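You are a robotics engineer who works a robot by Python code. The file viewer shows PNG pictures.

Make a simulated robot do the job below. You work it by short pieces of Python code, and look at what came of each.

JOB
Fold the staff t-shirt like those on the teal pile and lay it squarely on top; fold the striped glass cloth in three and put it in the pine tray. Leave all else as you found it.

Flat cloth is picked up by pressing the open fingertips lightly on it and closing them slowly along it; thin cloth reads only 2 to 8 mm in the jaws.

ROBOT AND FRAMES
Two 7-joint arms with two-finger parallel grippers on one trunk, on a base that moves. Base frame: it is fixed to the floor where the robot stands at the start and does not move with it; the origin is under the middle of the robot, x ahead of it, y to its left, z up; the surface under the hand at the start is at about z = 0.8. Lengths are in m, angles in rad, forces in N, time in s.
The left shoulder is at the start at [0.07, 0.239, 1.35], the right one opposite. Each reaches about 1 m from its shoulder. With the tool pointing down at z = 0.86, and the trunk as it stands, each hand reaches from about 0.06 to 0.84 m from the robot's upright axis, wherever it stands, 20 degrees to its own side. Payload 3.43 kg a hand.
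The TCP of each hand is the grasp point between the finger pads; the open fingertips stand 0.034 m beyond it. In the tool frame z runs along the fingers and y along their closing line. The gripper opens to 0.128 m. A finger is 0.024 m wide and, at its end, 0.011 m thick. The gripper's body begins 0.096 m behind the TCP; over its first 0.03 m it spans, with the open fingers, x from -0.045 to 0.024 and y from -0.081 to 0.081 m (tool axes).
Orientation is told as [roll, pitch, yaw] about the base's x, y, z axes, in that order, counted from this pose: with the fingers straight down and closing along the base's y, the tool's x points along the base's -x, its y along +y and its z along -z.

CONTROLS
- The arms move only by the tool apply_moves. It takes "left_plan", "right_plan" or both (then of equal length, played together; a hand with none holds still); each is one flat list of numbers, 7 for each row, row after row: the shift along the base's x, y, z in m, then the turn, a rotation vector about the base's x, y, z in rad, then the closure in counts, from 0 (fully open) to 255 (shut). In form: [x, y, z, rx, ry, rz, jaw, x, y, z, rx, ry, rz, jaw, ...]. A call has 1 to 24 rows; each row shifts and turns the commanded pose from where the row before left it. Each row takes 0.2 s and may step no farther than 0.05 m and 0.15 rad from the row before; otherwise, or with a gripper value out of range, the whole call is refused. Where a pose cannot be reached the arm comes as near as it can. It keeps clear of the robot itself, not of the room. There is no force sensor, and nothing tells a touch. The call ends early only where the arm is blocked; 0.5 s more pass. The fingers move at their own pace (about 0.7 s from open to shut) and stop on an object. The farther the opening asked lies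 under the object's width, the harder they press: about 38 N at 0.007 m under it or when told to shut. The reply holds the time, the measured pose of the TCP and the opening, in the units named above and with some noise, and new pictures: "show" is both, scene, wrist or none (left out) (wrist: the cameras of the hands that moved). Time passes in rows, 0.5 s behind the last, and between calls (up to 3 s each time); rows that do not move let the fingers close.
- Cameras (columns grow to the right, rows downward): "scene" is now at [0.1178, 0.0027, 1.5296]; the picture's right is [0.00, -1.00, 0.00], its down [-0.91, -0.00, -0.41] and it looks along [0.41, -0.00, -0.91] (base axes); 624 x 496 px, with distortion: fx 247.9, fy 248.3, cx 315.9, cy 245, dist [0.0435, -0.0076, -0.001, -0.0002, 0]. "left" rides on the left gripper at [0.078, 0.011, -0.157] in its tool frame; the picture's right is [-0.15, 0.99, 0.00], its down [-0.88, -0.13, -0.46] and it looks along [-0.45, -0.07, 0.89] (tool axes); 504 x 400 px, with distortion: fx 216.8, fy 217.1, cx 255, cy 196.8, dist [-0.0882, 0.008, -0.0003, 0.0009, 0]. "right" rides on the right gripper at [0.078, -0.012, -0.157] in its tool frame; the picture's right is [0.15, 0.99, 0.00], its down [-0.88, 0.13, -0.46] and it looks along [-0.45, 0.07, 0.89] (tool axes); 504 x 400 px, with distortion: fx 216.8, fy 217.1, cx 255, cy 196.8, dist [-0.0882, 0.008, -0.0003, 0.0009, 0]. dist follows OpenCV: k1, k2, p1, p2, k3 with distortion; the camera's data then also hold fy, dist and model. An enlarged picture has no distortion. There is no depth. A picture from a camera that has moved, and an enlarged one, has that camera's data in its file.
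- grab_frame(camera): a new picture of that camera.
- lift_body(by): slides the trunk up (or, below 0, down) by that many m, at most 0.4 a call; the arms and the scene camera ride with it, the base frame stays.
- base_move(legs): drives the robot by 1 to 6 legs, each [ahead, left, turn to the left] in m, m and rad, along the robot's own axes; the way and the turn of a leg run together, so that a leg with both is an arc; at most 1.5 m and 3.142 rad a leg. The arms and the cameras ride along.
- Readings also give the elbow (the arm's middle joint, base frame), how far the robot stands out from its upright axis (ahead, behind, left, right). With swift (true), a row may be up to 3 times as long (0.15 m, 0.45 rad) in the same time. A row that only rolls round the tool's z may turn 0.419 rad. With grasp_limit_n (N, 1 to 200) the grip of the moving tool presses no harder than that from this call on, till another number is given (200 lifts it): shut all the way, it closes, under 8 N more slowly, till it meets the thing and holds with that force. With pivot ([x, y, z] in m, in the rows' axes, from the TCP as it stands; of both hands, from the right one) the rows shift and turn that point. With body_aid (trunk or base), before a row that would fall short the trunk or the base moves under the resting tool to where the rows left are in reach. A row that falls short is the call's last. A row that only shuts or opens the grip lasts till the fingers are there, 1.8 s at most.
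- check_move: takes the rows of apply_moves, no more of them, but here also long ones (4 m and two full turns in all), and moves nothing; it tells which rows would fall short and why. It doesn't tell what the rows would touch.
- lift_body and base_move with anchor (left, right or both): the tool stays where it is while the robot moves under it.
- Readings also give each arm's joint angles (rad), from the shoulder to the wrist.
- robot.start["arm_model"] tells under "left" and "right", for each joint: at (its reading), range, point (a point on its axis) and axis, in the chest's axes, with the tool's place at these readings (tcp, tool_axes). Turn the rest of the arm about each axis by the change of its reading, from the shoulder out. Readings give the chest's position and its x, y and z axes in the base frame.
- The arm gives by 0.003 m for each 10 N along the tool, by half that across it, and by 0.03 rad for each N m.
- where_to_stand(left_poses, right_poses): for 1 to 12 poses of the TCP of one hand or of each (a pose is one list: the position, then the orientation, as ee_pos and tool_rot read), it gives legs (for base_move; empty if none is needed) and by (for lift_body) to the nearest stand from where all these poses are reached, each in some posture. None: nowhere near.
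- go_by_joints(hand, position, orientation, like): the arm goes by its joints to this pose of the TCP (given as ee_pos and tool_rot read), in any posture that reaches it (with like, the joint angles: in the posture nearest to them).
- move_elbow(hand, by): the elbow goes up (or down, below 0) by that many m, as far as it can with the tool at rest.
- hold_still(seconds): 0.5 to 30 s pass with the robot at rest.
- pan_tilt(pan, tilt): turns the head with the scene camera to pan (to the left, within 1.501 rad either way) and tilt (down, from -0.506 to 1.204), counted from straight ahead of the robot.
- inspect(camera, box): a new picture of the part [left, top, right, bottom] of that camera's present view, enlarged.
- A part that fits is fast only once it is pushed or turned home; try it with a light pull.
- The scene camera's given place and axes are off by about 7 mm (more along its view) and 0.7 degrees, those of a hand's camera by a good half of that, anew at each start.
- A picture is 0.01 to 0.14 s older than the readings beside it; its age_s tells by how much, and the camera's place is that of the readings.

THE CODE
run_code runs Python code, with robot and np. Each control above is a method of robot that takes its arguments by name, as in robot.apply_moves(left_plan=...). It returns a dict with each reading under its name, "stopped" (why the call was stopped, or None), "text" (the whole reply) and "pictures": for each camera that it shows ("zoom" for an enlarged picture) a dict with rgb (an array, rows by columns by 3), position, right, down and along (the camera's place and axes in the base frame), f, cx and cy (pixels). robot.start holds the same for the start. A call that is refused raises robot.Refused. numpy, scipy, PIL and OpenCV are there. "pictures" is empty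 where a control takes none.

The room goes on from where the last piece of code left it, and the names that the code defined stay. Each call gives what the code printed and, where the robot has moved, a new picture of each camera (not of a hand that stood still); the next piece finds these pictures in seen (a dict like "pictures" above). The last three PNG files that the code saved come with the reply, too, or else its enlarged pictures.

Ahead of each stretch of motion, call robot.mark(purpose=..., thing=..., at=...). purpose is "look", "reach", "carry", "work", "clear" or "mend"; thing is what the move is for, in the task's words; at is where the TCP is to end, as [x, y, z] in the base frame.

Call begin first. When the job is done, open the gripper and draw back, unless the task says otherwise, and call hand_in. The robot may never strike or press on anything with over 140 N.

Request:
begin()

```text
The code runs in /workdir/runs/start0.
clock: 0.0
left_ee_pos: [0.3882, 0.4346, 0.9708]
left_tool_rot: [-0.001, 0.001, -0.001]
left_finger_gap: 0.1278
left_joint angles: [0.035, 1.108, -0.159, 2.258, 1.134, -1.772, 0.689]
left_elbow: [0.1077, 0.6197, 1.1583]
right_ee_pos: [0.5227, -0.002, 1.0322]
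right_tool_rot: [-0.002, 0.001, 0.001]
right_finger_gap: 0.1279
right_joint angles: [1.061, 0.243, -1.148, 1.869, -1.995, 1.958, -1.709]
right_elbow: [0.447, -0.3114, 1.1539]
trunk travel left (down, up): [-0.831, 0.109]
robot x, y, heading: [-0.0022, 0.0012, -0.006]
stands out: [0.567, 0.299, 0.71, 0.383]
chest position: [0.0031, 0.0017, 1.3503]
chest axes: [[1.0, 0.0, -0.0032], [0.0, 1.0, -0.0016], [0.0032, 0.0016, 1.0]]
head pan, tilt: [0.002, 1.15]
at 0 s; pictures: scene, right, left
```

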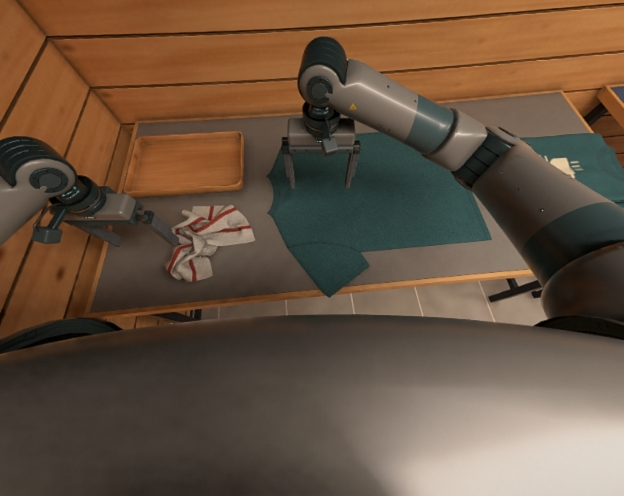

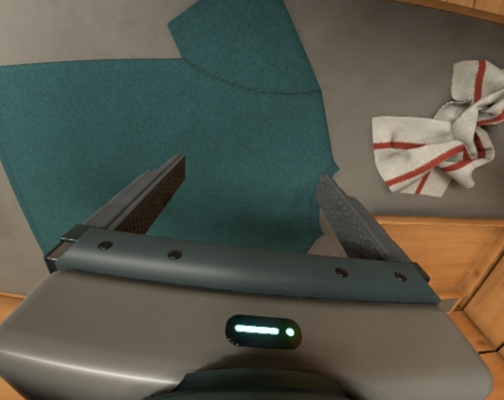

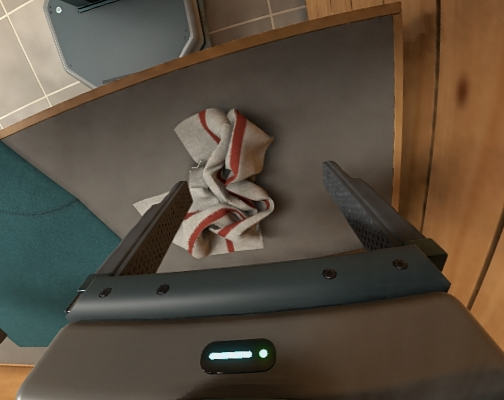

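```python
import numpy as np, cv2
from PIL import Image
print(robot.start.keys())
print(robot.start['text'])
print(robot.start['arm_model'])
for k,v in robot.start['pictures'].items():
    print(k,{a:b for a,b in v.items() if a!='rgb'})
r=robot.inspect(camera='scene',box=[440,60,624,260]); Image.fromarray(r['pictures']['zoom']['rgb']).save('a.png'); print(r['text'])
r=robot.inspect(camera='scene',box=[90,100,300,310]); Image.fromarray(r['pictures']['zoom']['rgb']).save('b.png')
r=robot.inspect(camera='scene',box=[240,70,520,310]); Image.fromarray(r['pictures']['zoom']['rgb']).save('c.png')
print({a:b for a,b in r['pictures']['zoom'].items() if a!='rgb'}, r['pictures']['zoom']['rgb'].shape)
```

```text
dict_keys(['stopped', 'text', 'clock', 'left_ee_pos', 'left_tool_rot', 'left_finger_gap', 'left_joint angles', 'left_elbow', 'right_ee_pos', 'right_tool_rot', 'right_finger_gap', 'right_joint angles', 'right_elbow', 'trunk travel left (down, up)', 'robot x, y, heading', 'stands out', 'chest position', 'chest axes', 'head pan, tilt', 'pictures', 'arm_model'])
clock: 0.0
left_ee_pos: [0.3882, 0.4346, 0.9708]
left_tool_rot: [-0.001, 0.001, -0.001]
left_finger_gap: 0.1278
left_joint angles: [0.035, 1.108, -0.159, 2.258, 1.134, -1.772, 0.689]
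left_elbow: [0.1077, 0.6197, 1.1583]
right_ee_pos: [0.5227, -0.002, 1.0322]
right_tool_rot: [-0.002, 0.001, 0.001]
right_finger_gap: 0.1279
right_joint angles: [1.061, 0.243, -1.148, 1.869, -1.995, 1.958, -1.709]
right_elbow: [0.447, -0.3114, 1.1539]
trunk travel left (down, up): [-0.831, 0.109]
robot x, y, heading: [-0.0022, 0.0012, -0.006]
stands out: [0.567, 0.299, 0.71, 0.383]
chest position: [0.0031, 0.0017, 1.3503]
chest axes: [[1.0, 0.0, -0.0032], [0.0, 1.0, -0.0016], [0.0032, 0.0016, 1.0]]
head pan, tilt: [0.002, 1.15]
{'left': {'at': [0.03543, 1.10741, -0.15917, 2.25828, 1.13394, -1.77203, 0.68888], 'range': [[-1.15192, 2.96706], [-0.40143, 2.56563], [-2.56563, 2.56563], [0.03491, 2.51327], [-2.86234, 2.86234], [-2.00713, 2.00713], [-3.00197, 3.00197]], 'point': [[0.0657, 0.1611, 0.0008], [0.0657, 0.2372, 0.001], [0.0679, 0.3523, -0.0562], [0.1055, 0.6185, -0.1931], [0.2079, 0.5725, -0.1847], [0.3809, 0.43, -0.1384], [0.3811, 0.4301, -0.1934]], 'axis': [[0.0, -1.0, -0.0016], [0.9993, -0.0001, 0.0387], [-0.0173, -0.8953, 0.4451], [-0.1242, -0.4398, -0.8894], [-0.7558, 0.6228, -0.2024], [-0.6351, -0.7724, -0.0051], [-0.0052, -0.0023, 1.0]], 'slides': [False, False, False, False, False, False, False], 'tcp': [0.3821, 0.4305, -0.3744], 'tool_axes': [[-1.0, -0.0006, -0.0052], [-0.0006, 1.0, 0.0023], [0.0052, 0.0023, -1.0]]}, 'right': {'at': [1.06168, 0.24347, -1.1486, 1.86872, -1.99439, 1.95808, -1.70798], 'range': [[-1.15192, 2.96706], [-0.40143, 2.56563], [-2.56563, 2.56563], [0.03491, 2.51327], [-2.86234, 2.86234], [-2.00713, 2.00713], [-3.00197, 3.00197]], 'point': [[0.0657, -0.1655, 0.0003], [0.0657, -0.2417, 0.0002], [0.1748, -0.2725, -0.0603], [0.4421, -0.3157, -0.1932], [0.4858, -0.216, -0.1645], [0.5143, -0.0063, -0.0774], [0.5146, -0.0062, -0.1324]], 'axis':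 [[0.0, -1.0, -0.0016], [-0.4847, 0.0014, -0.8747], [0.8489, -0.2403, -0.4708], [0.3557, -0.3991, 0.8451], [0.1245, 0.9164, 0.3804], [-0.9906, 0.1366, -0.005], [0.0053, 0.0022, -1.0]], 'slides': [False, False, False, False, False, False, False], 'tcp': [0.5155, -0.0057, -0.3134], 'tool_axes': [[-1.0, -0.0002, -0.0053], [-0.0002, 1.0, 0.0022], [0.0053, 0.0022, -1.0]]}}
scene {'position': array([0.1178, 0.0027, 1.5296]), 'right': array([ 0.0023, -1.    ,  0.0016]), 'down': array([-0.9142, -0.0028, -0.4053]), 'along': array([ 4.053e-01, -6.000e-04, -9.142e-01]), 'f': 247.9, 'cx': 315.9, 'cy': 245.0, 'fy': 248.3, 'dist': array([ 0.0435, -0.0076, -0.001 , -0.0002,  0.    ]), 'model': 'radial', 'age_s': 0.115}
right {'position': array([ 0.4446, -0.0151,  1.1889]), 'right': array([-1.471e-01,  9.891e-01, -7.000e-04]), 'down': array([0.8815, 0.1314, 0.4536]), 'along': array([ 0.4488,  0.066 , -0.8912]), 'f': 216.8, 'cx': 255.0, 'cy': 196.8, 'fy': 217.1, 'dist': array([-0.0882,  0.008 , -0.0003,  0.0009,  0.    ]), 'model': 'radial', 'age_s': 0.113}
left {'position': array([0.3108, 0.445 , 1.1286]), 'right': array([ 0.1466,  0.9892, -0.0022]), 'down': array([ 0.8807, -0.1294,  0.4556]), 'along': array([ 0.4504, -0.0688, -0.8902]), 'f': 216.8, 'cx': 255.0, 'cy': 196.8, 'fy': 217.1, 'dist': array([-0.0882,  0.008 , -0.0003,  0.0009,  0.    ]), 'model': 'radial', 'age_s': 0.111}
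2.56 times; it has an f, cx and cy of its own
{'position': array([0.1178, 0.0027, 1.5296]), 'right': array([ 0.0023, -1.    ,  0.0016]), 'down': array([-0.9142, -0.0028, -0.4053]), 'along': array([ 4.053e-01, -6.000e-04, -9.142e-01]), 'f': 523.1, 'cx': 181.6, 'cy': 360.2, 'age_s': 0.115} (497, 624, 3)
at 0 s; pictures: a.png, b.png, c.png
```

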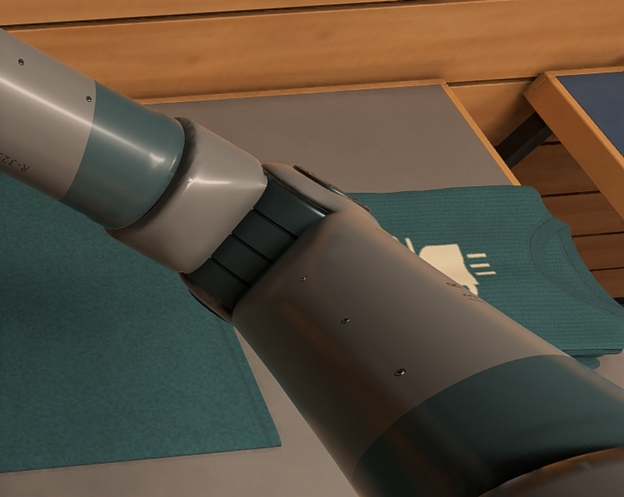

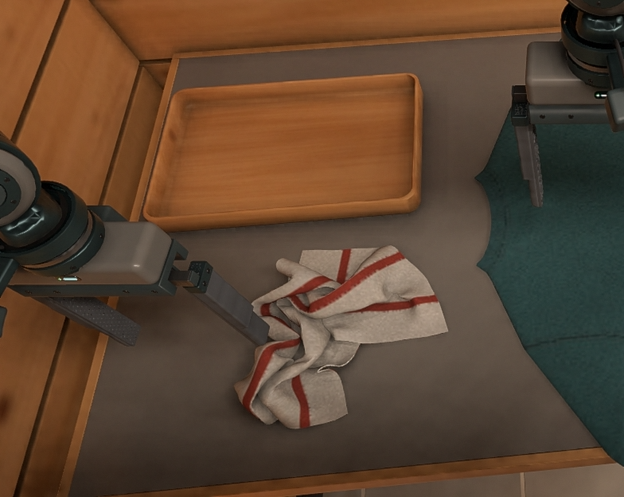

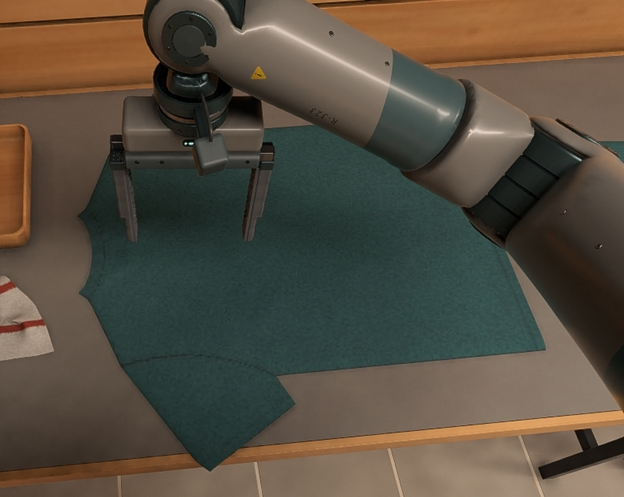

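```python
def K(c): return np.array([[c['f'],0,c['cx']],[0,c.get('fy',c['f']),c['cy']],[0,0,1.]])
def Rm(c):
    R=np.array([c['right'],c['down'],c['along']],float)
    u,s,vt=np.linalg.svd(R); return u@vt
def D(c): return np.array(c['dist'],float) if 'dist' in c else np.zeros(5)
def ray(c,uv):
    p=cv2.undistortPointsIter(np.array(uv,float).reshape(-1,1,2),K(c),D(c),None,None,(cv2.TERM_CRITERIA_COUNT|cv2.TERM_CRITERIA_EPS,50,1e-9)).reshape(-1,2)
    d=np.c_[p,np.ones(len(p))]@Rm(c)
    return d/np.linalg.norm(d,axis=1)[:,None]
def onz(c,uv,z=0.8):
    d=ray(c,uv); o=np.array(c['position'])
    return o+d*((z-o[2])/d[:,2])[:,None]
def proj(c,P):
    P=np.array(P,float).reshape(-1,3); q=(P-np.array(c['position']))@Rm(c).T
    x=q[:,0]/q[:,2]; y=q[:,1]/q[:,2]; k1,k2,p1,p2,k3=D(c); r2=x*x+y*y
    s=1+k1*r2+k2*r2*r2+k3*r2**3
    xd=x*s+2*p1*x*y+p2*(r2+2*x*x); yd=y*s+p1*(r2+2*y*y)+2*p2*x*y
    uv=np.c_[xd*c['f']+c['cx'],yd*c.get('fy',c['f'])+c['cy']]
    uv[(q[:,2]<=0.01)|(r2>3.5)]=-1e4
    return uv
def tri(obs):
    A=np.zeros((3,3));b=np.zeros(3);L=[]
    for c,uv in obs:
        d=ray(c,[uv])[0];o=np.array(c['position']);M=np.eye(3)-np.outer(d,d);A+=M;b+=M@o;L.append((M,o))
    p=np.linalg.solve(A,b)
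    return p,[float(np.linalg.norm(M@(p-o))) for M,o in L]
def top(c,x0,x1,y0,y1,z=0.8,ppm=800,grid=0.1,name=None,gain=1.0):
    H=int((x1-x0)*ppm);W=int((y1-y0)*ppm)
    xs=x1-(np.arange(H)+.5)/ppm; ys=y1-(np.arange(W)+.5)/ppm
    X,Y=np.meshgrid(xs,ys,indexing='ij')
    uv=proj(c,np.c_[X.ravel(),Y.ravel(),np.full(X.size,z)]).astype(np.float32)
    im=cv2.remap(np.ascontiguousarray(c['rgb']),uv[:,0].reshape(H,W),uv[:,1].reshape(H,W),cv2.INTER_CUBIC)
    im=np.clip(im.astype(float)*gain,0,255).astype(np.uint8)
    if grid:
        ov=im.copy()
        for x in np.arange(np.ceil(x0/grid)*grid,x1,grid):
            v=int(round((x1-x)*ppm)); cv2.line(ov,(0,v),(W,v),(255,255,0),1)
        for y in np.arange(np.ceil(y0/grid)*grid,y1,grid):
            u=int(round((y1-y)*ppm)); cv2.line(ov,(u,0),(u,H),(255,255,0),1)
        im=cv2.addWeighted(ov,0.22,im,0.78,0)
        for x in np.arange(np.ceil(x0/grid)*grid,x1,grid):
            cv2.putText(im,'%.2f'%x,(2,int((x1-x)*ppm)-2),0,0.38,(255,255,255),1)
        for y in np.arange(np.ceil(y0/grid)*grid,y1,grid):
            cv2.putText(im,'%.2f'%y,(int((y1-y)*ppm)+2,11),0,0.38,(255,255,255),1)
    if name: Image.fromarray(im).save(name)
    return im
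S0=robot.start['pictures']
top(S0['scene'],0.1,1.1,-1.3,0.8,ppm=650,name='a.png',gain=1.3)
top(S0['right'],0.1,1.1,-0.8,0.8,ppm=650,name='b.png',gain=1.3)
top(S0['left'],0.1,1.1,-0.8,0.8,ppm=650,name='c.png',gain=1.3)
print(tri([(S0['scene'],(255,241)),(S0['right'],(373,117))]))
print(tri([(S0['scene'],(369,266)),(S0['right'],(167,24))]))
print(tri([(S0['scene'],(87,315)),(S0['left'],(401,3))]))
print(tri([(S0['scene'],(255,241)),(S0['left'],(133,204))]))
```

```text
(array([0.45603179, 0.19913553, 0.79498438]), [0.0015007626302034577, 0.0015007626302034362])
(array([ 0.37032868, -0.16183882,  0.80045127]), [0.0004964634589364438, 0.0004964634589364709])
(array([0.2279797 , 0.65063246, 0.7861984 ]), [0.0010449338054694028, 0.0010449338054694553])
(array([0.45843668, 0.20007699, 0.79726719]), [0.00222010025685585, 0.002220100256855883])
at 0 s; pictures: a.png, b.png, c.png
```

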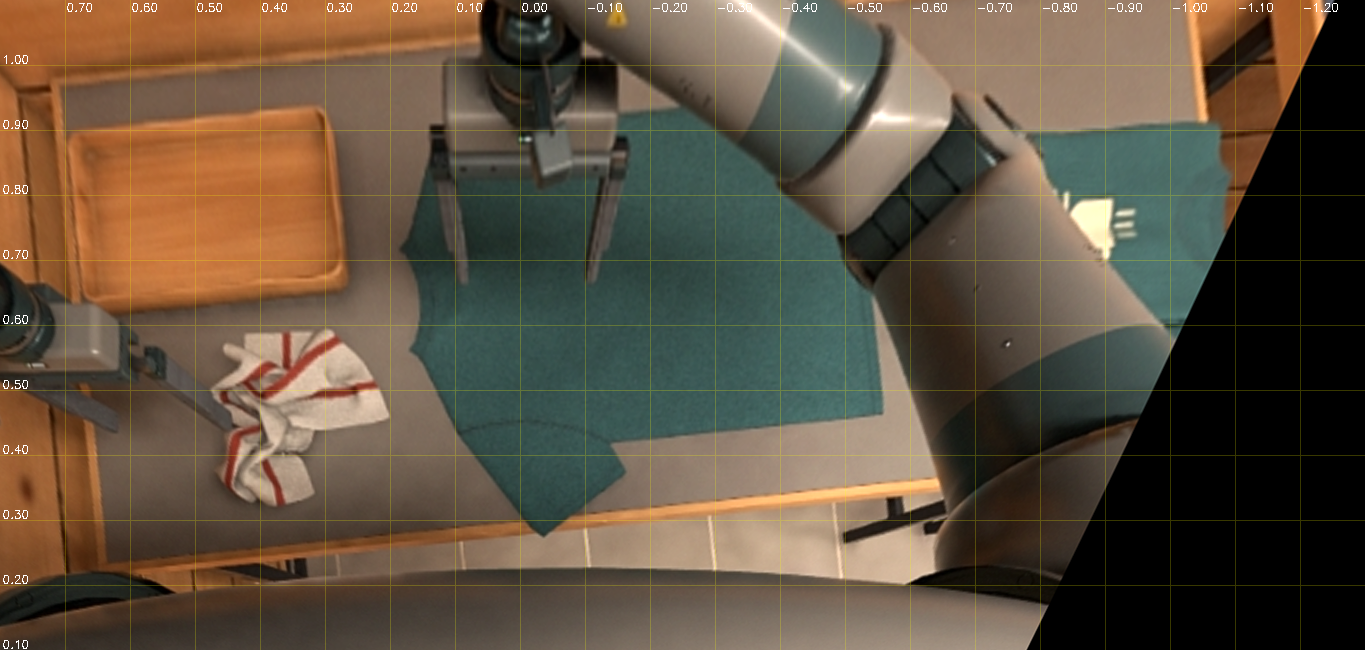

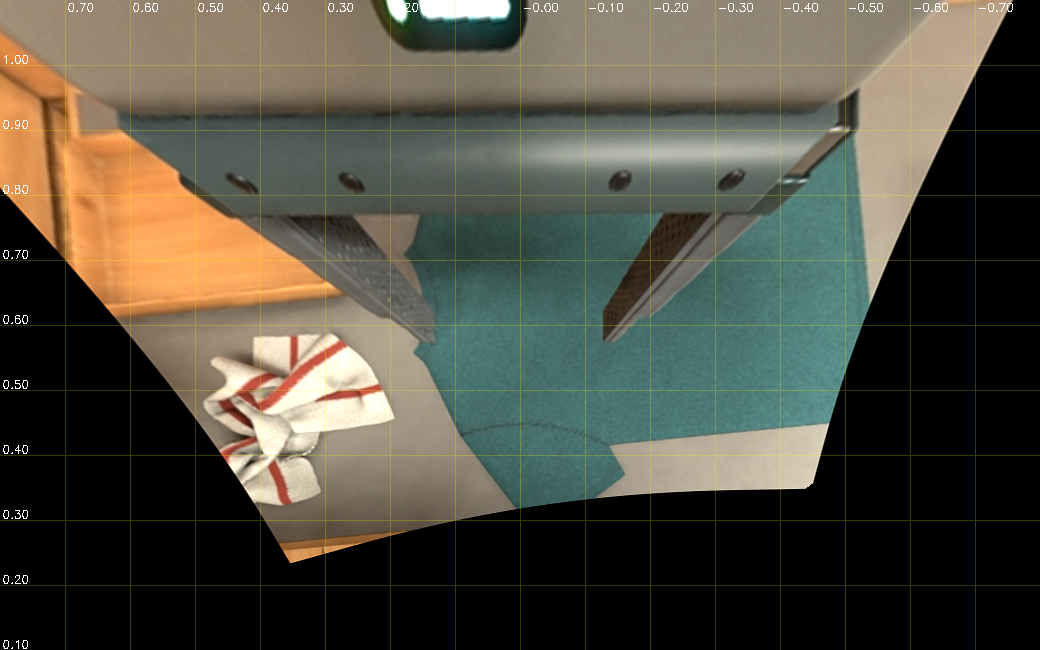

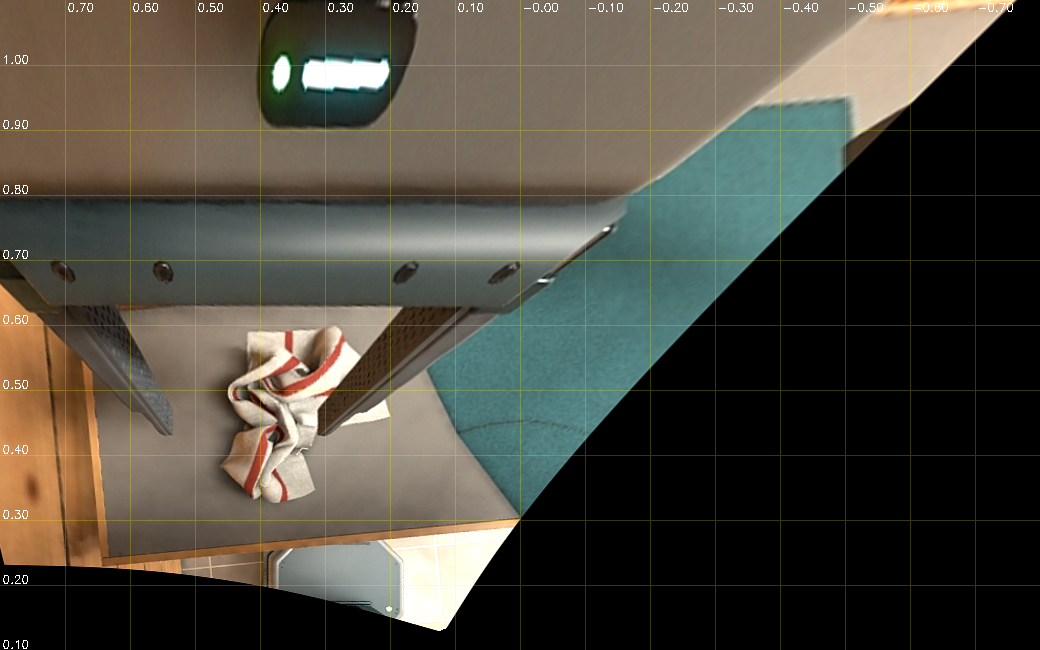

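```python
from scipy.spatial.transform import Rotation as Rot, Slerp
from scipy.interpolate import CubicSpline, PchipInterpolator
ST=dict(robot.start)
def upd(r):
    global ST
    for k,v in r.items():
        if k not in('pictures',): ST[k]=v
    if r.get('stopped'): print('STOPPED:',r['stopped'])
    return r
def E(rpy): return Rot.from_euler('xyz',rpy)
def brief():
    for h in('left','right'):
        print(h,np.round(ST[h+'_ee_pos'],4),np.round(ST[h+'_tool_rot'],3),'gap',ST[h+'_finger_gap'],'elb',np.round(ST[h+'_elbow'],3),'q',np.round(ST[h+'_joint angles'],2))
    print('base',ST['robot x, y, heading'],'chest',ST['chest position'],'t',ST['clock'],'out',ST['stands out'])
for L,Rr in [([[1.0,0.0,0.83,0,0,0.09]],[[0.93,-0.5,0.83,0,0,0.09]]),
            ([[1.0,0.0,0.83,0,-0.4,0.09]],[[0.93,-0.5,0.83,0,-0.4,0.09]]),
            ([[1.0,0.0,0.83,0,0,0.09],[0.32,-0.07,0.83,0,0,0.09]],[[0.93,-0.5,0.83,0,0,0.09],[0.47,-0.54,0.83,0,0,0.09]])]:
    r=robot.where_to_stand(left_poses=L,right_poses=Rr); print(r['text'])
r=robot.check_move(right_plan=[-0.19,-0.33,-0.05,0,0,0,0]); print(r['text'])
for d in (0.3,0.35,0.4,0.45):
    r=robot.check_move(right_plan=[d,-0.25,-0.2,0,0,0,0]); print(d,r['text'])
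```

```text
legs: [[0.3, -0.225, 0.0]]
by: -0.2
legs: [[0.3, -0.075, 0.0]]
by: -0.1
legs: [[0.3, -0.375, 0.0], [0.0, 0.0, -0.262]]
by: 0.0
right hand would fall short: row 1 (row 1: joint 4 at its end (1 is at the shoulder); short by 0.025 m and 0.0 rad; the last pose is in reach with the trunk moved by 0.05 m; with body_aid the robot looks for a place from which the rows are in reach)
0.3 right hand would fall short: row 1 (row 1: joint 7 at its end (1 is at the shoulder); short by 0.042 m and 0.0 rad; the last pose is in reach with the trunk moved by -0.15 m; with body_aid the robot looks for a place from which the rows are in reach)
0.35 right hand would fall short: row 1 (row 1: joint 7 at its end (1 is at the shoulder); short by 0.097 m and 0.0 rad; no clear posture reaches the last pose from here; it does with the base 0.1 m ahead and 0.0 to the left and the trunk moved by -0.15; with body_aid the robot looks for a place from which the rows are in reach)
0.4 right hand would fall short: row 1 (row 1: the arm is stretched; short by 0.151 m and 0.0 rad; no clear posture reaches the last pose from here; it does with the base 0.2 m ahead and 0.0 to the left; with body_aid the robot looks for a place from which the rows are in reach)
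0.45 right hand would fall short: row 1 (row 1: the arm is stretched; short by 0.203 m and 0.0 rad; no clear posture reaches the last pose from here; it does with the base 0.2 m ahead and 0.0 to the left and the trunk moved by -0.15; with body_aid the robot looks for a place from which the rows are in reach)
at 0 s; pictures: scene
```

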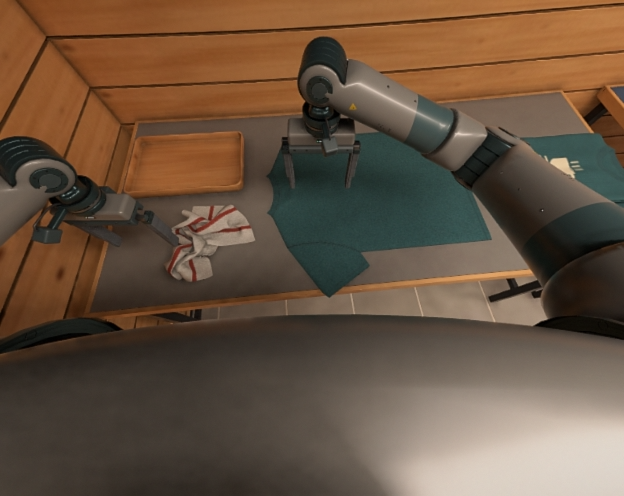

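```python
from scipy.optimize import least_squares
AM=robot.start['arm_model']
R0=np.diag([-1.,1,-1])
def fk(h,q,pts=False):
    m=AM[h]; R=np.eye(3); t=np.zeros(3); P=[]
    for i in range(7):
        a=np.array(m['axis'][i]);a=a/np.linalg.norm(a);p=np.array(m['point'][i])
        P.append(R@p+t)
        Ri=Rot.from_rotvec(a*(q[i]-m['at'][i])).as_matrix()
        t=R@(p-Ri@p)+t; R=R@Ri
    tcp=R@np.array(m['tcp'])+t; A=R@np.array(m['tool_axes']).T
    return (tcp,A,np.array(P)) if pts else (tcp,A)
def ik(h,pos,rpy,q0,chest=(0,0,1.35),head=0.,w=0.003,margin=0.05):
    Rc=Rot.from_euler('z',head).as_matrix()
    p=Rc.T@(np.array(pos)-np.array(chest)); A=Rc.T@E(rpy).as_matrix()@R0
    rg=np.array(AM[h]['range']); lo=rg[:,0]+margin; hi=rg[:,1]-margin
    q0=np.clip(q0,lo+1e-4,hi-1e-4)
    def f(q):
        t,B=fk(h,q); return np.r_[t-p,0.3*Rot.from_matrix(B@A.T).as_rotvec(),w*(q-q0)]
    s=least_squares(f,q0,bounds=(lo,hi)); return s.x,np.linalg.norm(s.fun[:3]),np.linalg.norm(s.fun[3:6])/0.3
qR=np.array(ST['right_joint angles']);qL=np.array(ST['left_joint angles'])
print(fk('right',qR,True)); print(fk('left',qL,True))
for cz in (1.35,1.25,1.15):
  for pitch in (0,-0.3,-0.6):
    out=[]
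    for h,q,y in(('left',qL,0.25),('right',qR,-0.25)):
        best=None;qq=q
        for x in np.arange(0.5,1.1,0.02):
            qq,e,er=ik(h,[x,y,0.83],[0,pitch,0],qq,chest=(0,0,cz))
            if e<0.002 and er<0.02: best=(round(x,2),np.round(qq,2))
        out.append(best)
    print(cz,pitch,out)
```

```text
(array([ 0.51537614, -0.0053808 , -0.31342688]), array([[-0.9999983 , -0.00135452,  0.00544602],
       [-0.00134964,  0.99999692,  0.00304096],
       [-0.00544969,  0.00303464, -0.99999701]]), array([[ 6.57000000e-02, -1.65500000e-01,  3.00000000e-04],
       [ 6.57000149e-02, -2.41700000e-01,  1.99999995e-04],
       [ 1.74771568e-01, -2.72441245e-01, -6.03811205e-02],
       [ 4.42005963e-01, -3.15508608e-01, -1.93455987e-01],
       [ 4.85681641e-01, -2.15816663e-01, -1.64691055e-01],
       [ 5.14141790e-01, -6.17919836e-03, -7.74276420e-02],
       [ 5.14449825e-01, -6.03294468e-03, -1.32427494e-01]]))
(array([ 0.38199776,  0.43081155, -0.374415  ]), array([[-1.00000169, -0.00105474,  0.00478415],
       [-0.00105304,  0.99999819,  0.00285872],
       [-0.00478579,  0.00285679, -1.00000063]]), array([[ 0.0657    ,  0.1611    ,  0.0008    ],
       [ 0.06570003,  0.2372    ,  0.001     ],
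       [ 0.06787276,  0.35233375, -0.05613307],
       [ 0.1054084 ,  0.61861774, -0.19288732],
       [ 0.20782776,  0.57264819, -0.18455694],
       [ 0.38089588,  0.4301797 , -0.13841484],
       [ 0.38107302,  0.4303104 , -0.19341485]]))
1.35 0 [(np.float64(0.78), array([ 1.12,  0.07, -0.69,  0.2 ,  0.67, -1.28,  0.06])), (np.float64(0.76), array([ 1.08,  0.26, -1.19,  0.6 , -2.04,  1.32, -2.83]))]
1.35 -0.3 [(np.float64(0.84), array([ 1.04,  0.11, -0.62,  0.37,  0.56, -1.05,  0.12])), (np.float64(0.84), array([ 1.11,  0.17, -1.18,  0.38, -2.09,  0.97, -2.91]))]
1.35 -0.6 [(np.float64(0.88), array([ 0.92,  0.15, -0.58,  0.54,  0.43, -0.79,  0.22])), (np.float64(0.88), array([ 1.13,  0.25, -1.61,  0.54, -2.  ,  0.58, -2.59]))]
1.25 0 [(np.float64(0.8), array([ 1.16,  0.18, -0.79,  0.51,  0.78, -1.52,  0.19])), (np.float64(0.8), array([ 1.23,  0.22, -1.14,  0.51, -2.03,  1.45, -2.89]))]
1.25 -0.3 [(np.float64(0.88), array([ 1.24,  0.07, -0.63,  0.19,  0.61, -1.1 ,  0.05])), (np.float64(0.86), array([ 1.2 ,  0.25, -1.14,  0.6 , -2.14,  1.17, -2.82]))]
1.25 -0.6 [(np.float64(0.92), array([ 1.07,  0.15, -0.58,  0.53,  0.46, -0.92,  0.19])), (np.float64(0.92), array([ 1.18,  0.23, -1.19,  0.53, -2.22,  0.81, -2.77]))]
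1.15 0 [(np.float64(0.82), array([ 1.34,  0.19, -0.99,  0.48,  1.  , -1.6 ,  0.21])), (np.float64(0.82), array([ 1.36,  0.2 , -1.11,  0.48, -2.03,  1.58, -2.91]))]
1.15 -0.3 [(np.float64(0.9), array([ 1.38,  0.07, -0.78,  0.19,  0.76, -1.22,  0.06])), (np.float64(0.88), array([ 1.32,  0.25, -1.09,  0.6 , -2.14,  1.31, -2.84]))]
1.15 -0.6 [(np.float64(0.94), array([ 1.19,  0.16, -0.6 ,  0.59,  0.5 , -1.08,  0.19])), (np.float64(0.94), array([ 1.28,  0.24, -1.1 ,  0.59, -2.24,  0.98, -2.8 ]))]
at 0 s; pictures: none, as the robot has not moved
```

```python
r=robot.inspect(camera='left',box=[0,0,260,200]); Image.fromarray(r['pictures']['zoom']['rgb']).save('a.png')
r=robot.inspect(camera='left',box=[120,95,300,270]); Image.fromarray(r['pictures']['zoom']['rgb']).save('b.png')
r=robot.inspect(camera='scene',box=[520,110,624,210]); Image.fromarray(r['pictures']['zoom']['rgb']).save('c.png')
for z in (0.2,0.25,0.3): print(onz(S0['left'],[(85,5),(65,60),(100,87),(200,50),(190,5)],z))
print(onz(S0['scene'],[(87,315),(540,273),(133,121),(563,90),(489,239),(329,297),(369,266),(362,251),(288,247),(269,213),(267,177)],0.797))
```

```text
[[-0.09088632 -0.12965348  0.2       ]
 [ 0.06441861 -0.28871973  0.2       ]
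 [ 0.19369998 -0.17761898  0.2       ]
 [ 0.14679362  0.26052059  0.2       ]
 [-0.00074887  0.25730327  0.2       ]]
[[-0.06925773 -0.09871156  0.25      ]
 [ 0.07768489 -0.24921296  0.25      ]
 [ 0.20000517 -0.14409438  0.25      ]
 [ 0.15562446  0.27045379  0.25      ]
 [ 0.01602632  0.26740971  0.25      ]]
[[-0.04762913 -0.06776963  0.3       ]
 [ 0.09095117 -0.20970619  0.3       ]
 [ 0.20631036 -0.11056977  0.3       ]
 [ 0.1644553   0.28038699  0.3       ]
 [ 0.03280151  0.27751614  0.3       ]]
[[ 0.22678426  0.64001813  0.797     ]
 [ 0.3522612  -0.67035045  0.797     ]
 [ 0.98015201  0.73346315  0.797     ]
 [ 1.15887172 -1.03945462  0.797     ]
 [ 0.4649073  -0.55356557  0.797     ]
 [ 0.27491742 -0.0368438   0.797     ]
 [ 0.37170332 -0.16310994  0.797     ]
 [ 0.42207181 -0.14509442  0.797     ]
 [ 0.43527659  0.09202734  0.797     ]
 [ 0.56150024  0.16281074  0.797     ]
 [ 0.71337469  0.18158666  0.797     ]]
at 0 s; pictures: a.png, b.png, c.png
```

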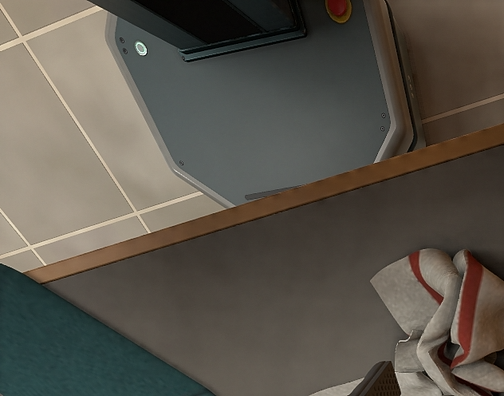

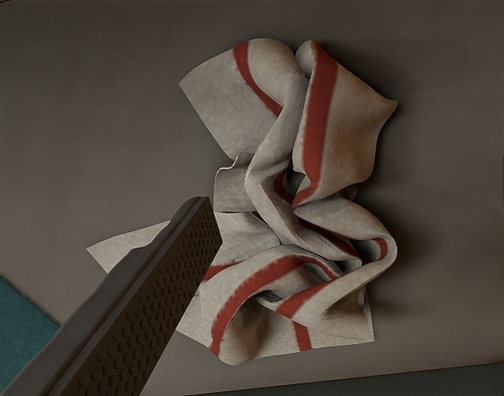

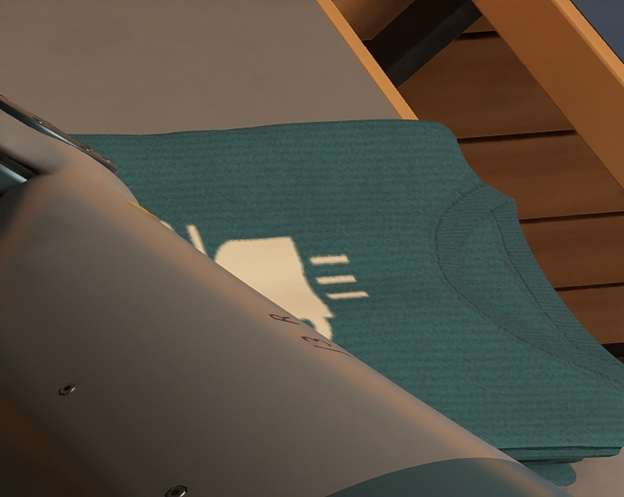

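```python
JAW={'left':0,'right':0}
def cnt(g): return float(np.clip(255*(1-g/0.128),0,255))
def cur(h): return np.array(ST[h+'_ee_pos'],float),E(ST[h+'_tool_rot'])
def path(h,wps,n,ease=True,ts=None,start=None):
    # wps: list of (pos, rpy or Rot or None, jaw or None)
    p0,r0=start if start is not None else cur(h)
    P=[p0];Rs=[r0];J=[JAW[h]]
    for p,r,j in wps:
        P.append(np.array(p,float)); Rs.append(Rs[-1] if r is None else (r if isinstance(r,Rot) else E(r))); J.append(J[-1] if j is None else j)
    P=np.array(P)
    if ts is None:
        d=[max(np.linalg.norm(P[i+1]-P[i]),(Rs[i+1]*Rs[i].inv()).magnitude()/3,1e-4) for i in range(len(P)-1)]
        ts=np.r_[0,np.cumsum(d)]/np.sum(d)
    else: ts=np.r_[0,ts]
    t=np.arange(n+1)/n
    if ease:
        v=np.minimum(1,np.minimum(np.arange(n)+1,n-np.arange(n))/2.5); t=np.r_[0,np.cumsum(v)]/v.sum()
    t=np.clip(t,0,1); ts[-1]=1
    pos=PchipInterpolator(ts,P)(t); rr=Slerp(ts,Rot.concatenate(Rs))(t); jj=np.interp(t,ts,J)
    rows=[np.r_[pos[i+1]-pos[i],(rr[i+1]*rr[i].inv()).as_rotvec(),round(jj[i+1])] for i in range(n)]
    return np.array(rows)
def okrows(r): return np.linalg.norm(r[:,:3],axis=1).max()<=0.0495 and np.linalg.norm(r[:,3:6],axis=1).max()<=0.148
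def plan(left=None,right=None,n=2,ease=True,ts=None,tsl=None,tsr=None):
    while True:
        o={}
        if left: o['left']=path('left',left,n,ease,tsl if tsl is not None else ts)
        if right: o['right']=path('right',right,n,ease,tsr if tsr is not None else ts)
        if all(okrows(r) for r in o.values()): return o
        n+=1
def chk(o):
    n=len(next(iter(o.values()))); k=int(np.ceil(n/24)); a={}
    for h,r in o.items():
        if k>1:
            m=[]
            for i in range(0,n,k):
                s=r[i:i+k]; R=Rot.identity()
                for x in s: R=Rot.from_rotvec(x[3:6])*R
                m.append(np.r_[s[:,:3].sum(0),R.as_rotvec(),s[-1,6]])
            r=np.array(m)
        a[h+'_plan']=[float(x) for x in r.ravel()]
    t=robot.check_move(**a)['text']; print(n,'rows:',t); return t
def run(o,**kw):
    n=len(next(iter(o.values()))); k=int(np.ceil(n/24)); m=int(np.ceil(n/k))
    for i in range(0,n,m):
        r=upd(robot.apply_moves(**{h+'_plan':[float(x) for x in rows[i:i+m].ravel()] for h,rows in o.items()},**kw))
        for h,rows in o.items(): JAW[h]=rows[i:i+m][-1,6]
        if r.get('stopped'): print(r['text']); break
    return r
def zoom(cam,box,name=None):
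    z=robot.inspect(camera=cam,box=[int(b) for b in box])['pictures']['zoom']
    if name: Image.fromarray(z['rgb']).save(name)
    return z
def grab(cam): return robot.grab_frame(camera=cam)['pictures'][cam]
o=plan(right=[([0.38,-0.30,0.94],[0,0,-1.57],cnt(0.05))])
t=chk(o)
if 'short' not in t:
    robot.mark(purpose='reach',thing='staff t-shirt, near hem corner',at=[0.38,-0.30,0.94])
    run(o); brief()
```

```text
13 rows: every row is in reach
left [0.3898 0.4321 0.9715] [-0.001  0.001 -0.001] gap 0.1278 elb [0.11  0.62  1.155] q [ 0.04  1.11 -0.16  2.25  1.13 -1.77  0.68]
right [ 0.3786 -0.3012  0.94  ] [ 3.00e-03 -1.00e-03 -1.57e+00] gap 0.05 elb [ 0.235 -0.608  1.199] q [ 0.78  1.1  -1.23  2.38 -2.09  1.55 -0.35]
base [-0.0022, 0.0012, -0.006] chest [0.0031, 0.0, 1.351] t 3.6 out [0.444, 0.299, 0.708, 0.681]
at 4 s; pictures: scene, right
```

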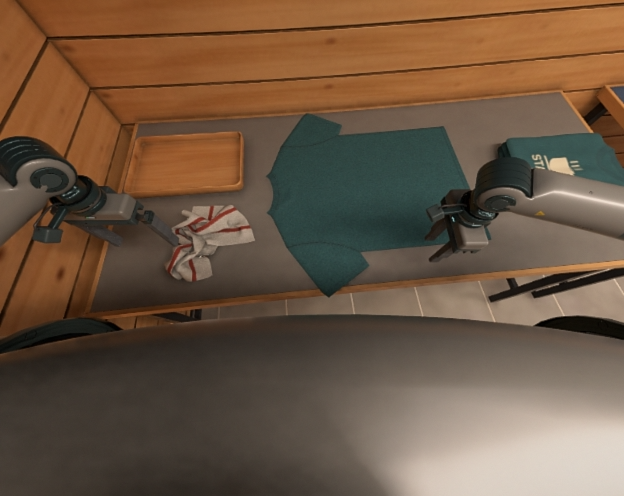

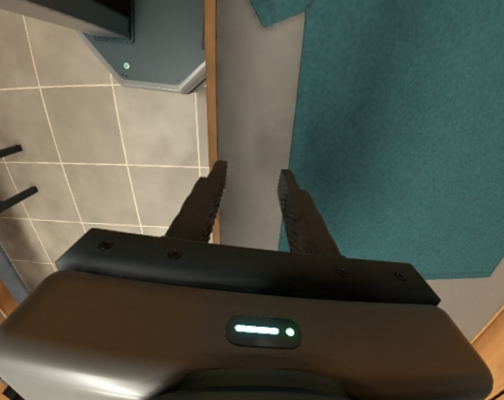

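```python
S1=dict(seen)
zs=zoom('scene',[250,100,500,305]); 
top(zs,0.2,1.15,-0.65,0.3,z=0.797,ppm=1000,name='a.png',gain=1.5)
zp1=zoom('scene',[490,120,624,215],'b.png')
zoom('scene',[255,150,335,235],'c.png');
```

```text
at 4 s; pictures: a.png, b.png, c.png
```

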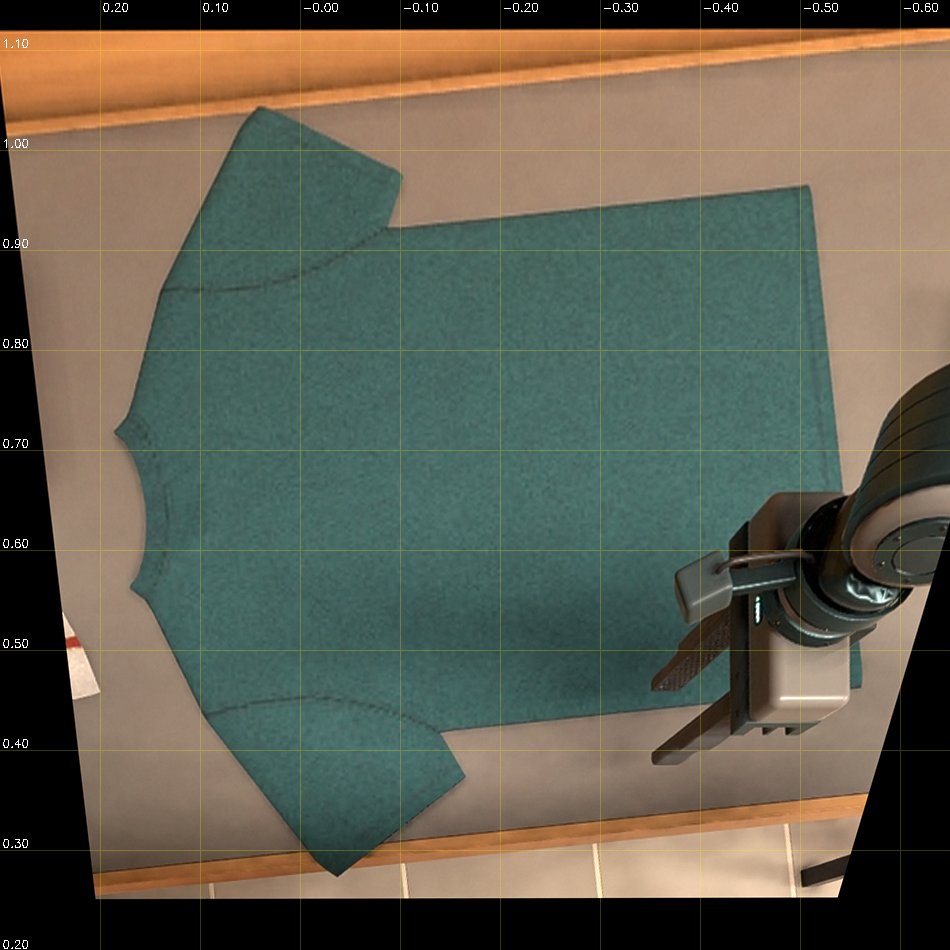

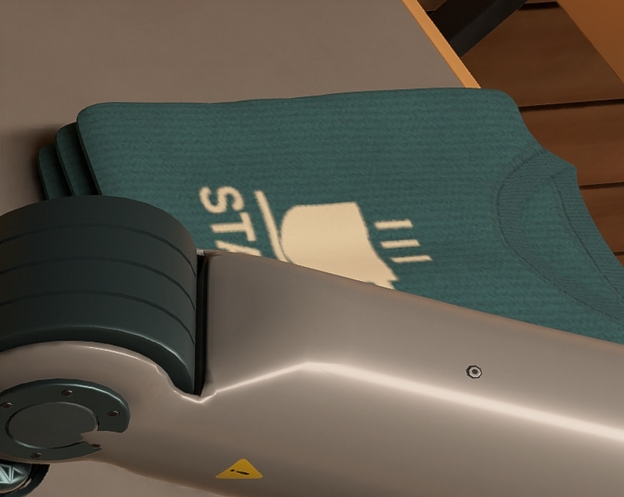

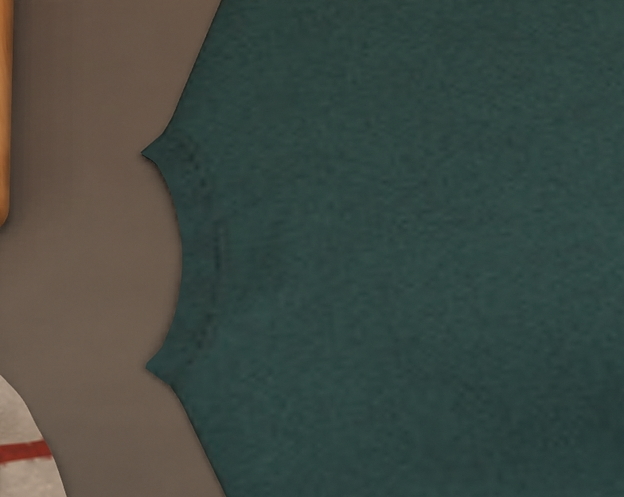

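```python
robot.mark(purpose='reach',thing='staff t-shirt, near side',at=[0.42,-0.56,0.94])
r=upd(robot.base_move(legs=[[-0.005,-0.30,0.11]])); brief()
S2={'scene':r['pictures']['scene']}
zp2=zoom('scene',[430,110,600,245],'b.png')
```

```text
left [0.3505 0.1701 0.9722] [-0.001  0.003  0.108] gap 0.1278 elb [0.052 0.326 1.155] q [ 0.04  1.11 -0.16  2.25  1.13 -1.77  0.68]
right [ 0.4212 -0.5587  0.9406] [ 4.000e-03 -1.000e-03 -1.462e+00] gap 0.05 elb [ 0.31  -0.878  1.198] q [ 0.78  1.1  -1.23  2.38 -2.08  1.55 -0.35]
base [0.0131, -0.3059, 0.107] chest [0.0139, -0.3016, 1.3512] t 6.2 out [0.444, 0.299, 0.707, 0.682]
at 6 s; pictures: scene, right, left, b.png
```

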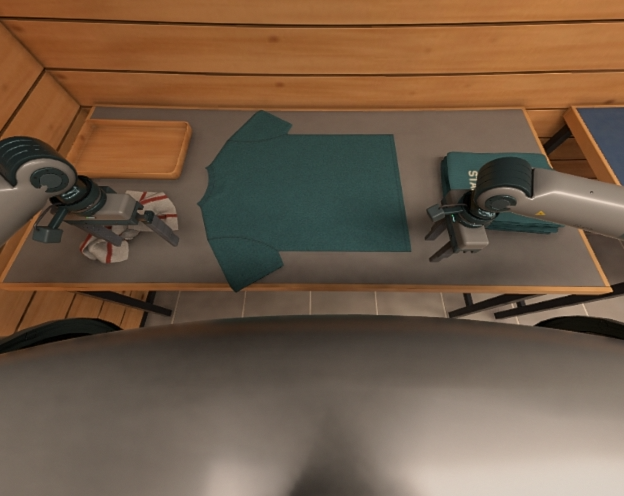

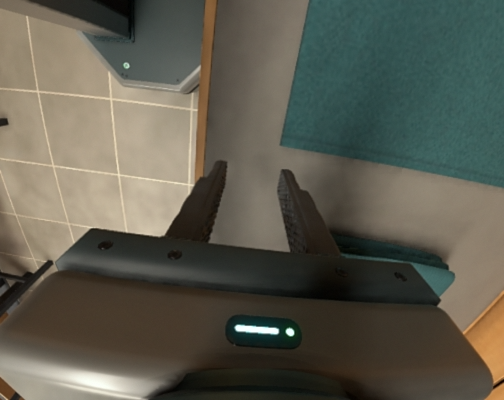

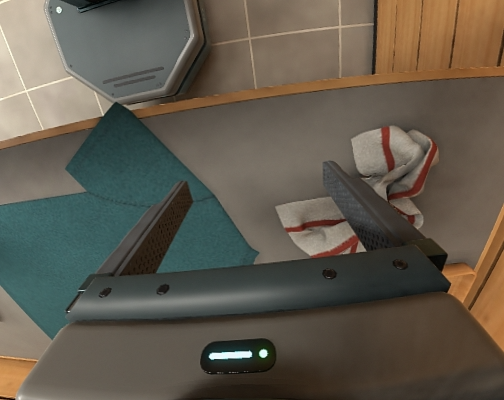

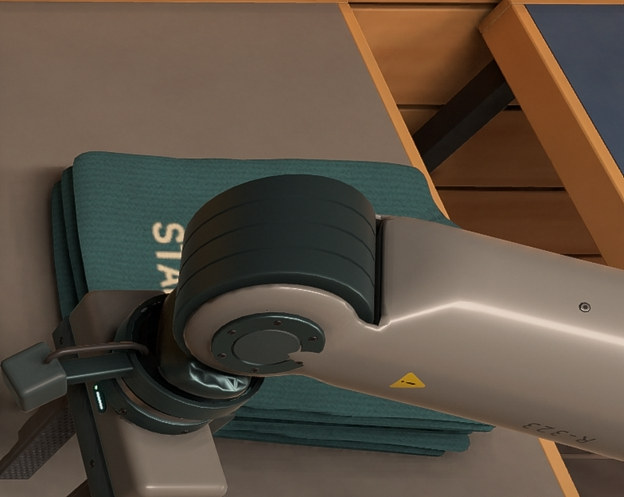

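```python
TH=0.104; RT=Rot.from_euler('z',TH); MT=RT.as_matrix()
def W(p): return np.array(p,float)@MT.T
def T(p): return np.array(p,float)@MT
def cT(c):
    d=dict(c)
    for k in('position','right','down','along'): d[k]=T(c[k])
    return d
def ET(rpy): return RT*E(rpy)
S2=dict(seen)
print('pile far-left',tri([(cT(zp1),(84,106)),(cT(zp2),(78,155))]))
print('pile far-right',tri([(cT(zp1),(510,94)),(cT(zp2),(417,169))]))
print('S of print',tri([(cT(zp1),(207,186)),(cT(zp2),(158,222))]))
print('hem corner',tri([(cT(S2['scene']),(410.5,251)),(cT(S2['right']),(281,146))]))
print('sleeve corner',tri([(cT(S2['scene']),(283.5,266)),(cT(S2['left']),(65,168))]))
print('sleeve tip',tri([(cT(S2['scene']),(236,292)),(cT(S2['left']),(116,101))]))
a=top(cT(zp1),0.4,0.9,-1.2,-0.65,z=0.86,ppm=1000,gain=1.5,grid=0.05)
b=top(cT(zp2),0.4,0.9,-1.2,-0.65,z=0.86,ppm=1000,gain=1.5,grid=0.05)
Image.fromarray(np.hstack([a,b])).save('a.png')
zs2=zoom('scene',[185,100,425,300]); top(cT(zs2),0.2,1.1,-0.7,0.2,z=0.797,ppm=1000,name='b.png',gain=1.5)
a=top(cT(S2['left']),0.2,0.7,-0.35,0.2,z=0.797,ppm=1000,gain=1.2,grid=0.05)
b=top(cT(S2['right']),0.2,0.7,-0.9,-0.35,z=0.797,ppm=1000,gain=1.2,grid=0.05)
Image.fromarray(np.hstack([a,b])).save('c.png')
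```

```text
pile far-left (array([ 0.75035223, -0.75608857,  0.85946447]), [0.0013579351674944647, 0.0013579351674944727])
pile far-right (array([ 0.72194131, -1.05487256,  0.87088745]), [0.0003591750872907326, 0.00035917508729024544])
S of print (array([ 0.66889591, -0.81075922,  0.86077281]), [0.00044847285031120973, 0.0004484728503110985])
hem corner (array([ 0.38939875, -0.58415673,  0.83198104]), [0.0008069769040260004, 0.0008069769040259896])
sleeve corner (array([ 0.35336496, -0.19747946,  0.79613346]), [0.0024085648512358316, 0.00240856485123597])
sleeve tip (array([ 0.27062302, -0.06087097,  0.79366543]), [0.0012876581705586717, 0.0012876581705586617])
at 6 s; pictures: a.png, b.png, c.png
```

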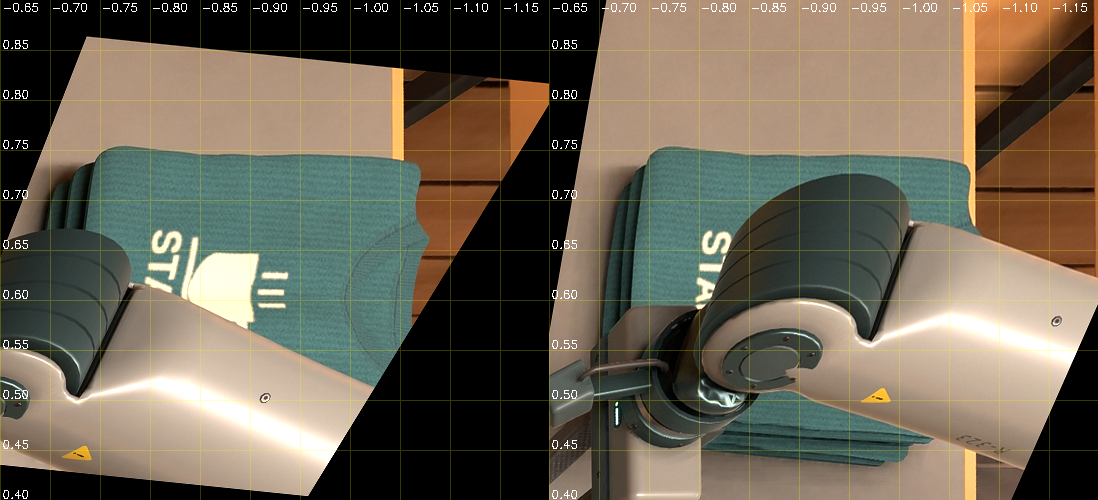

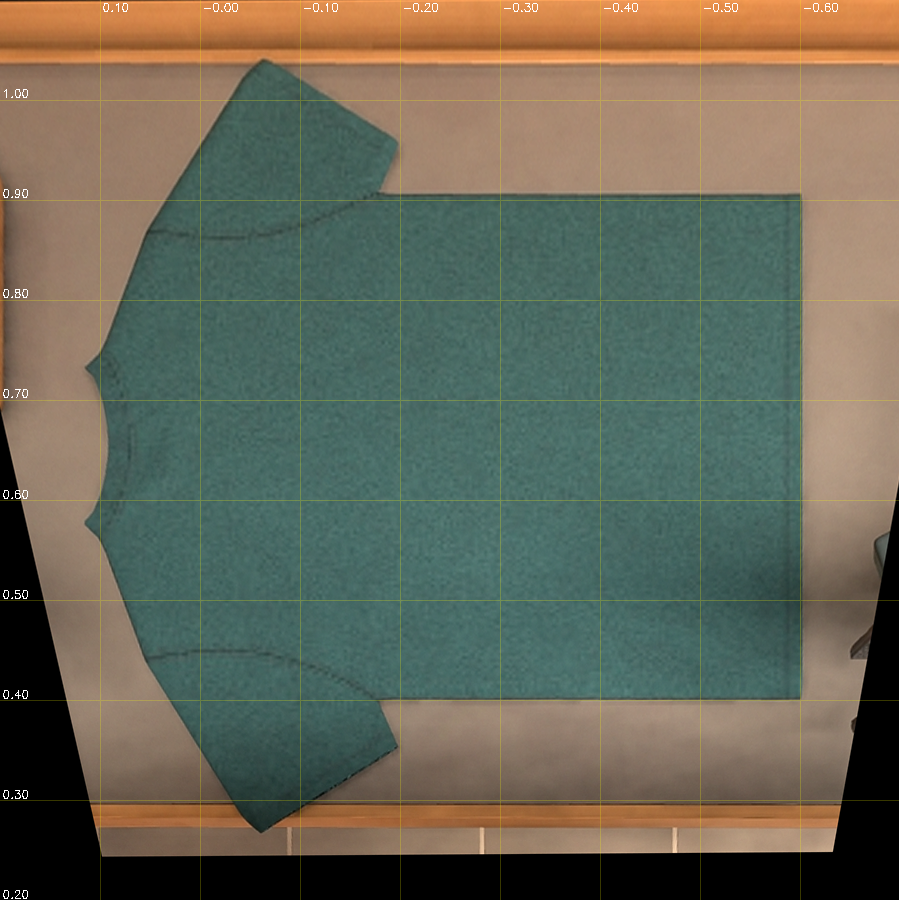

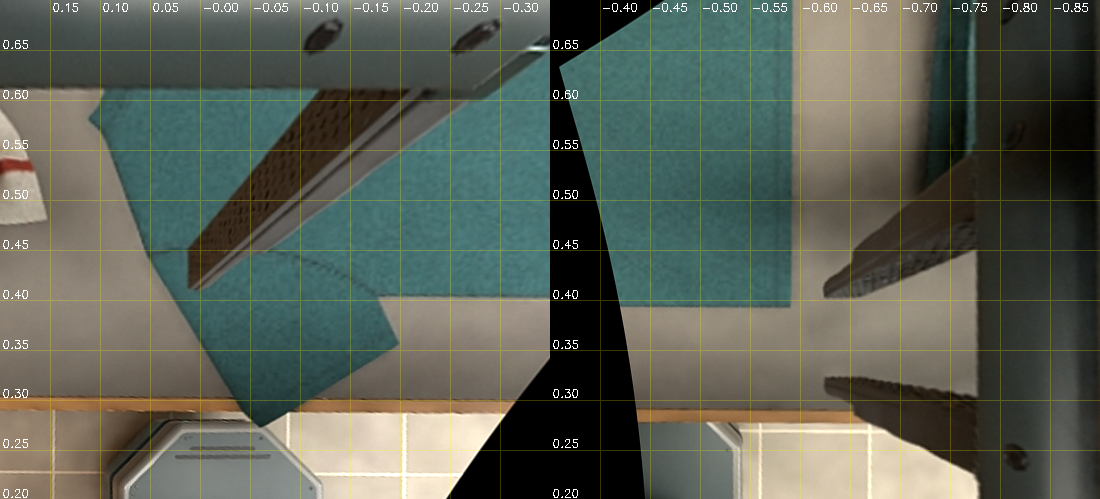

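```python
def tips(h,st=None):
    st=st or ST
    p=np.array(st[h+'_ee_pos']);A=E(st[h+'_tool_rot']).as_matrix()@R0; g=st[h+'_finger_gap']/2
    L=[(x,s*(g+d),0.034) for s in(-1,1) for x in(-0.012,0.012) for d in(0,0.011)]
    return p+np.array(L)@A.T
def draw(c,P,col=(255,0,0),gain=1.6):
    im=np.clip(c['rgb'].astype(float)*gain,0,255).astype(np.uint8).copy()
    for u,v in proj(c,P): cv2.circle(im,(int(round(u)),int(round(v))),2,col,-1)
    return im
zr=zoom('right',[190,130,320,230]); zl=zoom('left',[160,130,360,230])
Image.fromarray(np.hstack([draw(zr,tips('right')),draw(zl,tips('left'))])).save('a.png')
z1=zoom('scene',[415,205,485,270]); z2=zoom('scene',[90,200,190,260])
Image.fromarray(np.hstack([draw(z1,tips('right')),draw(z2,tips('left'))])).save('b.png')
```

```text
at 6 s; pictures: a.png, b.png
```

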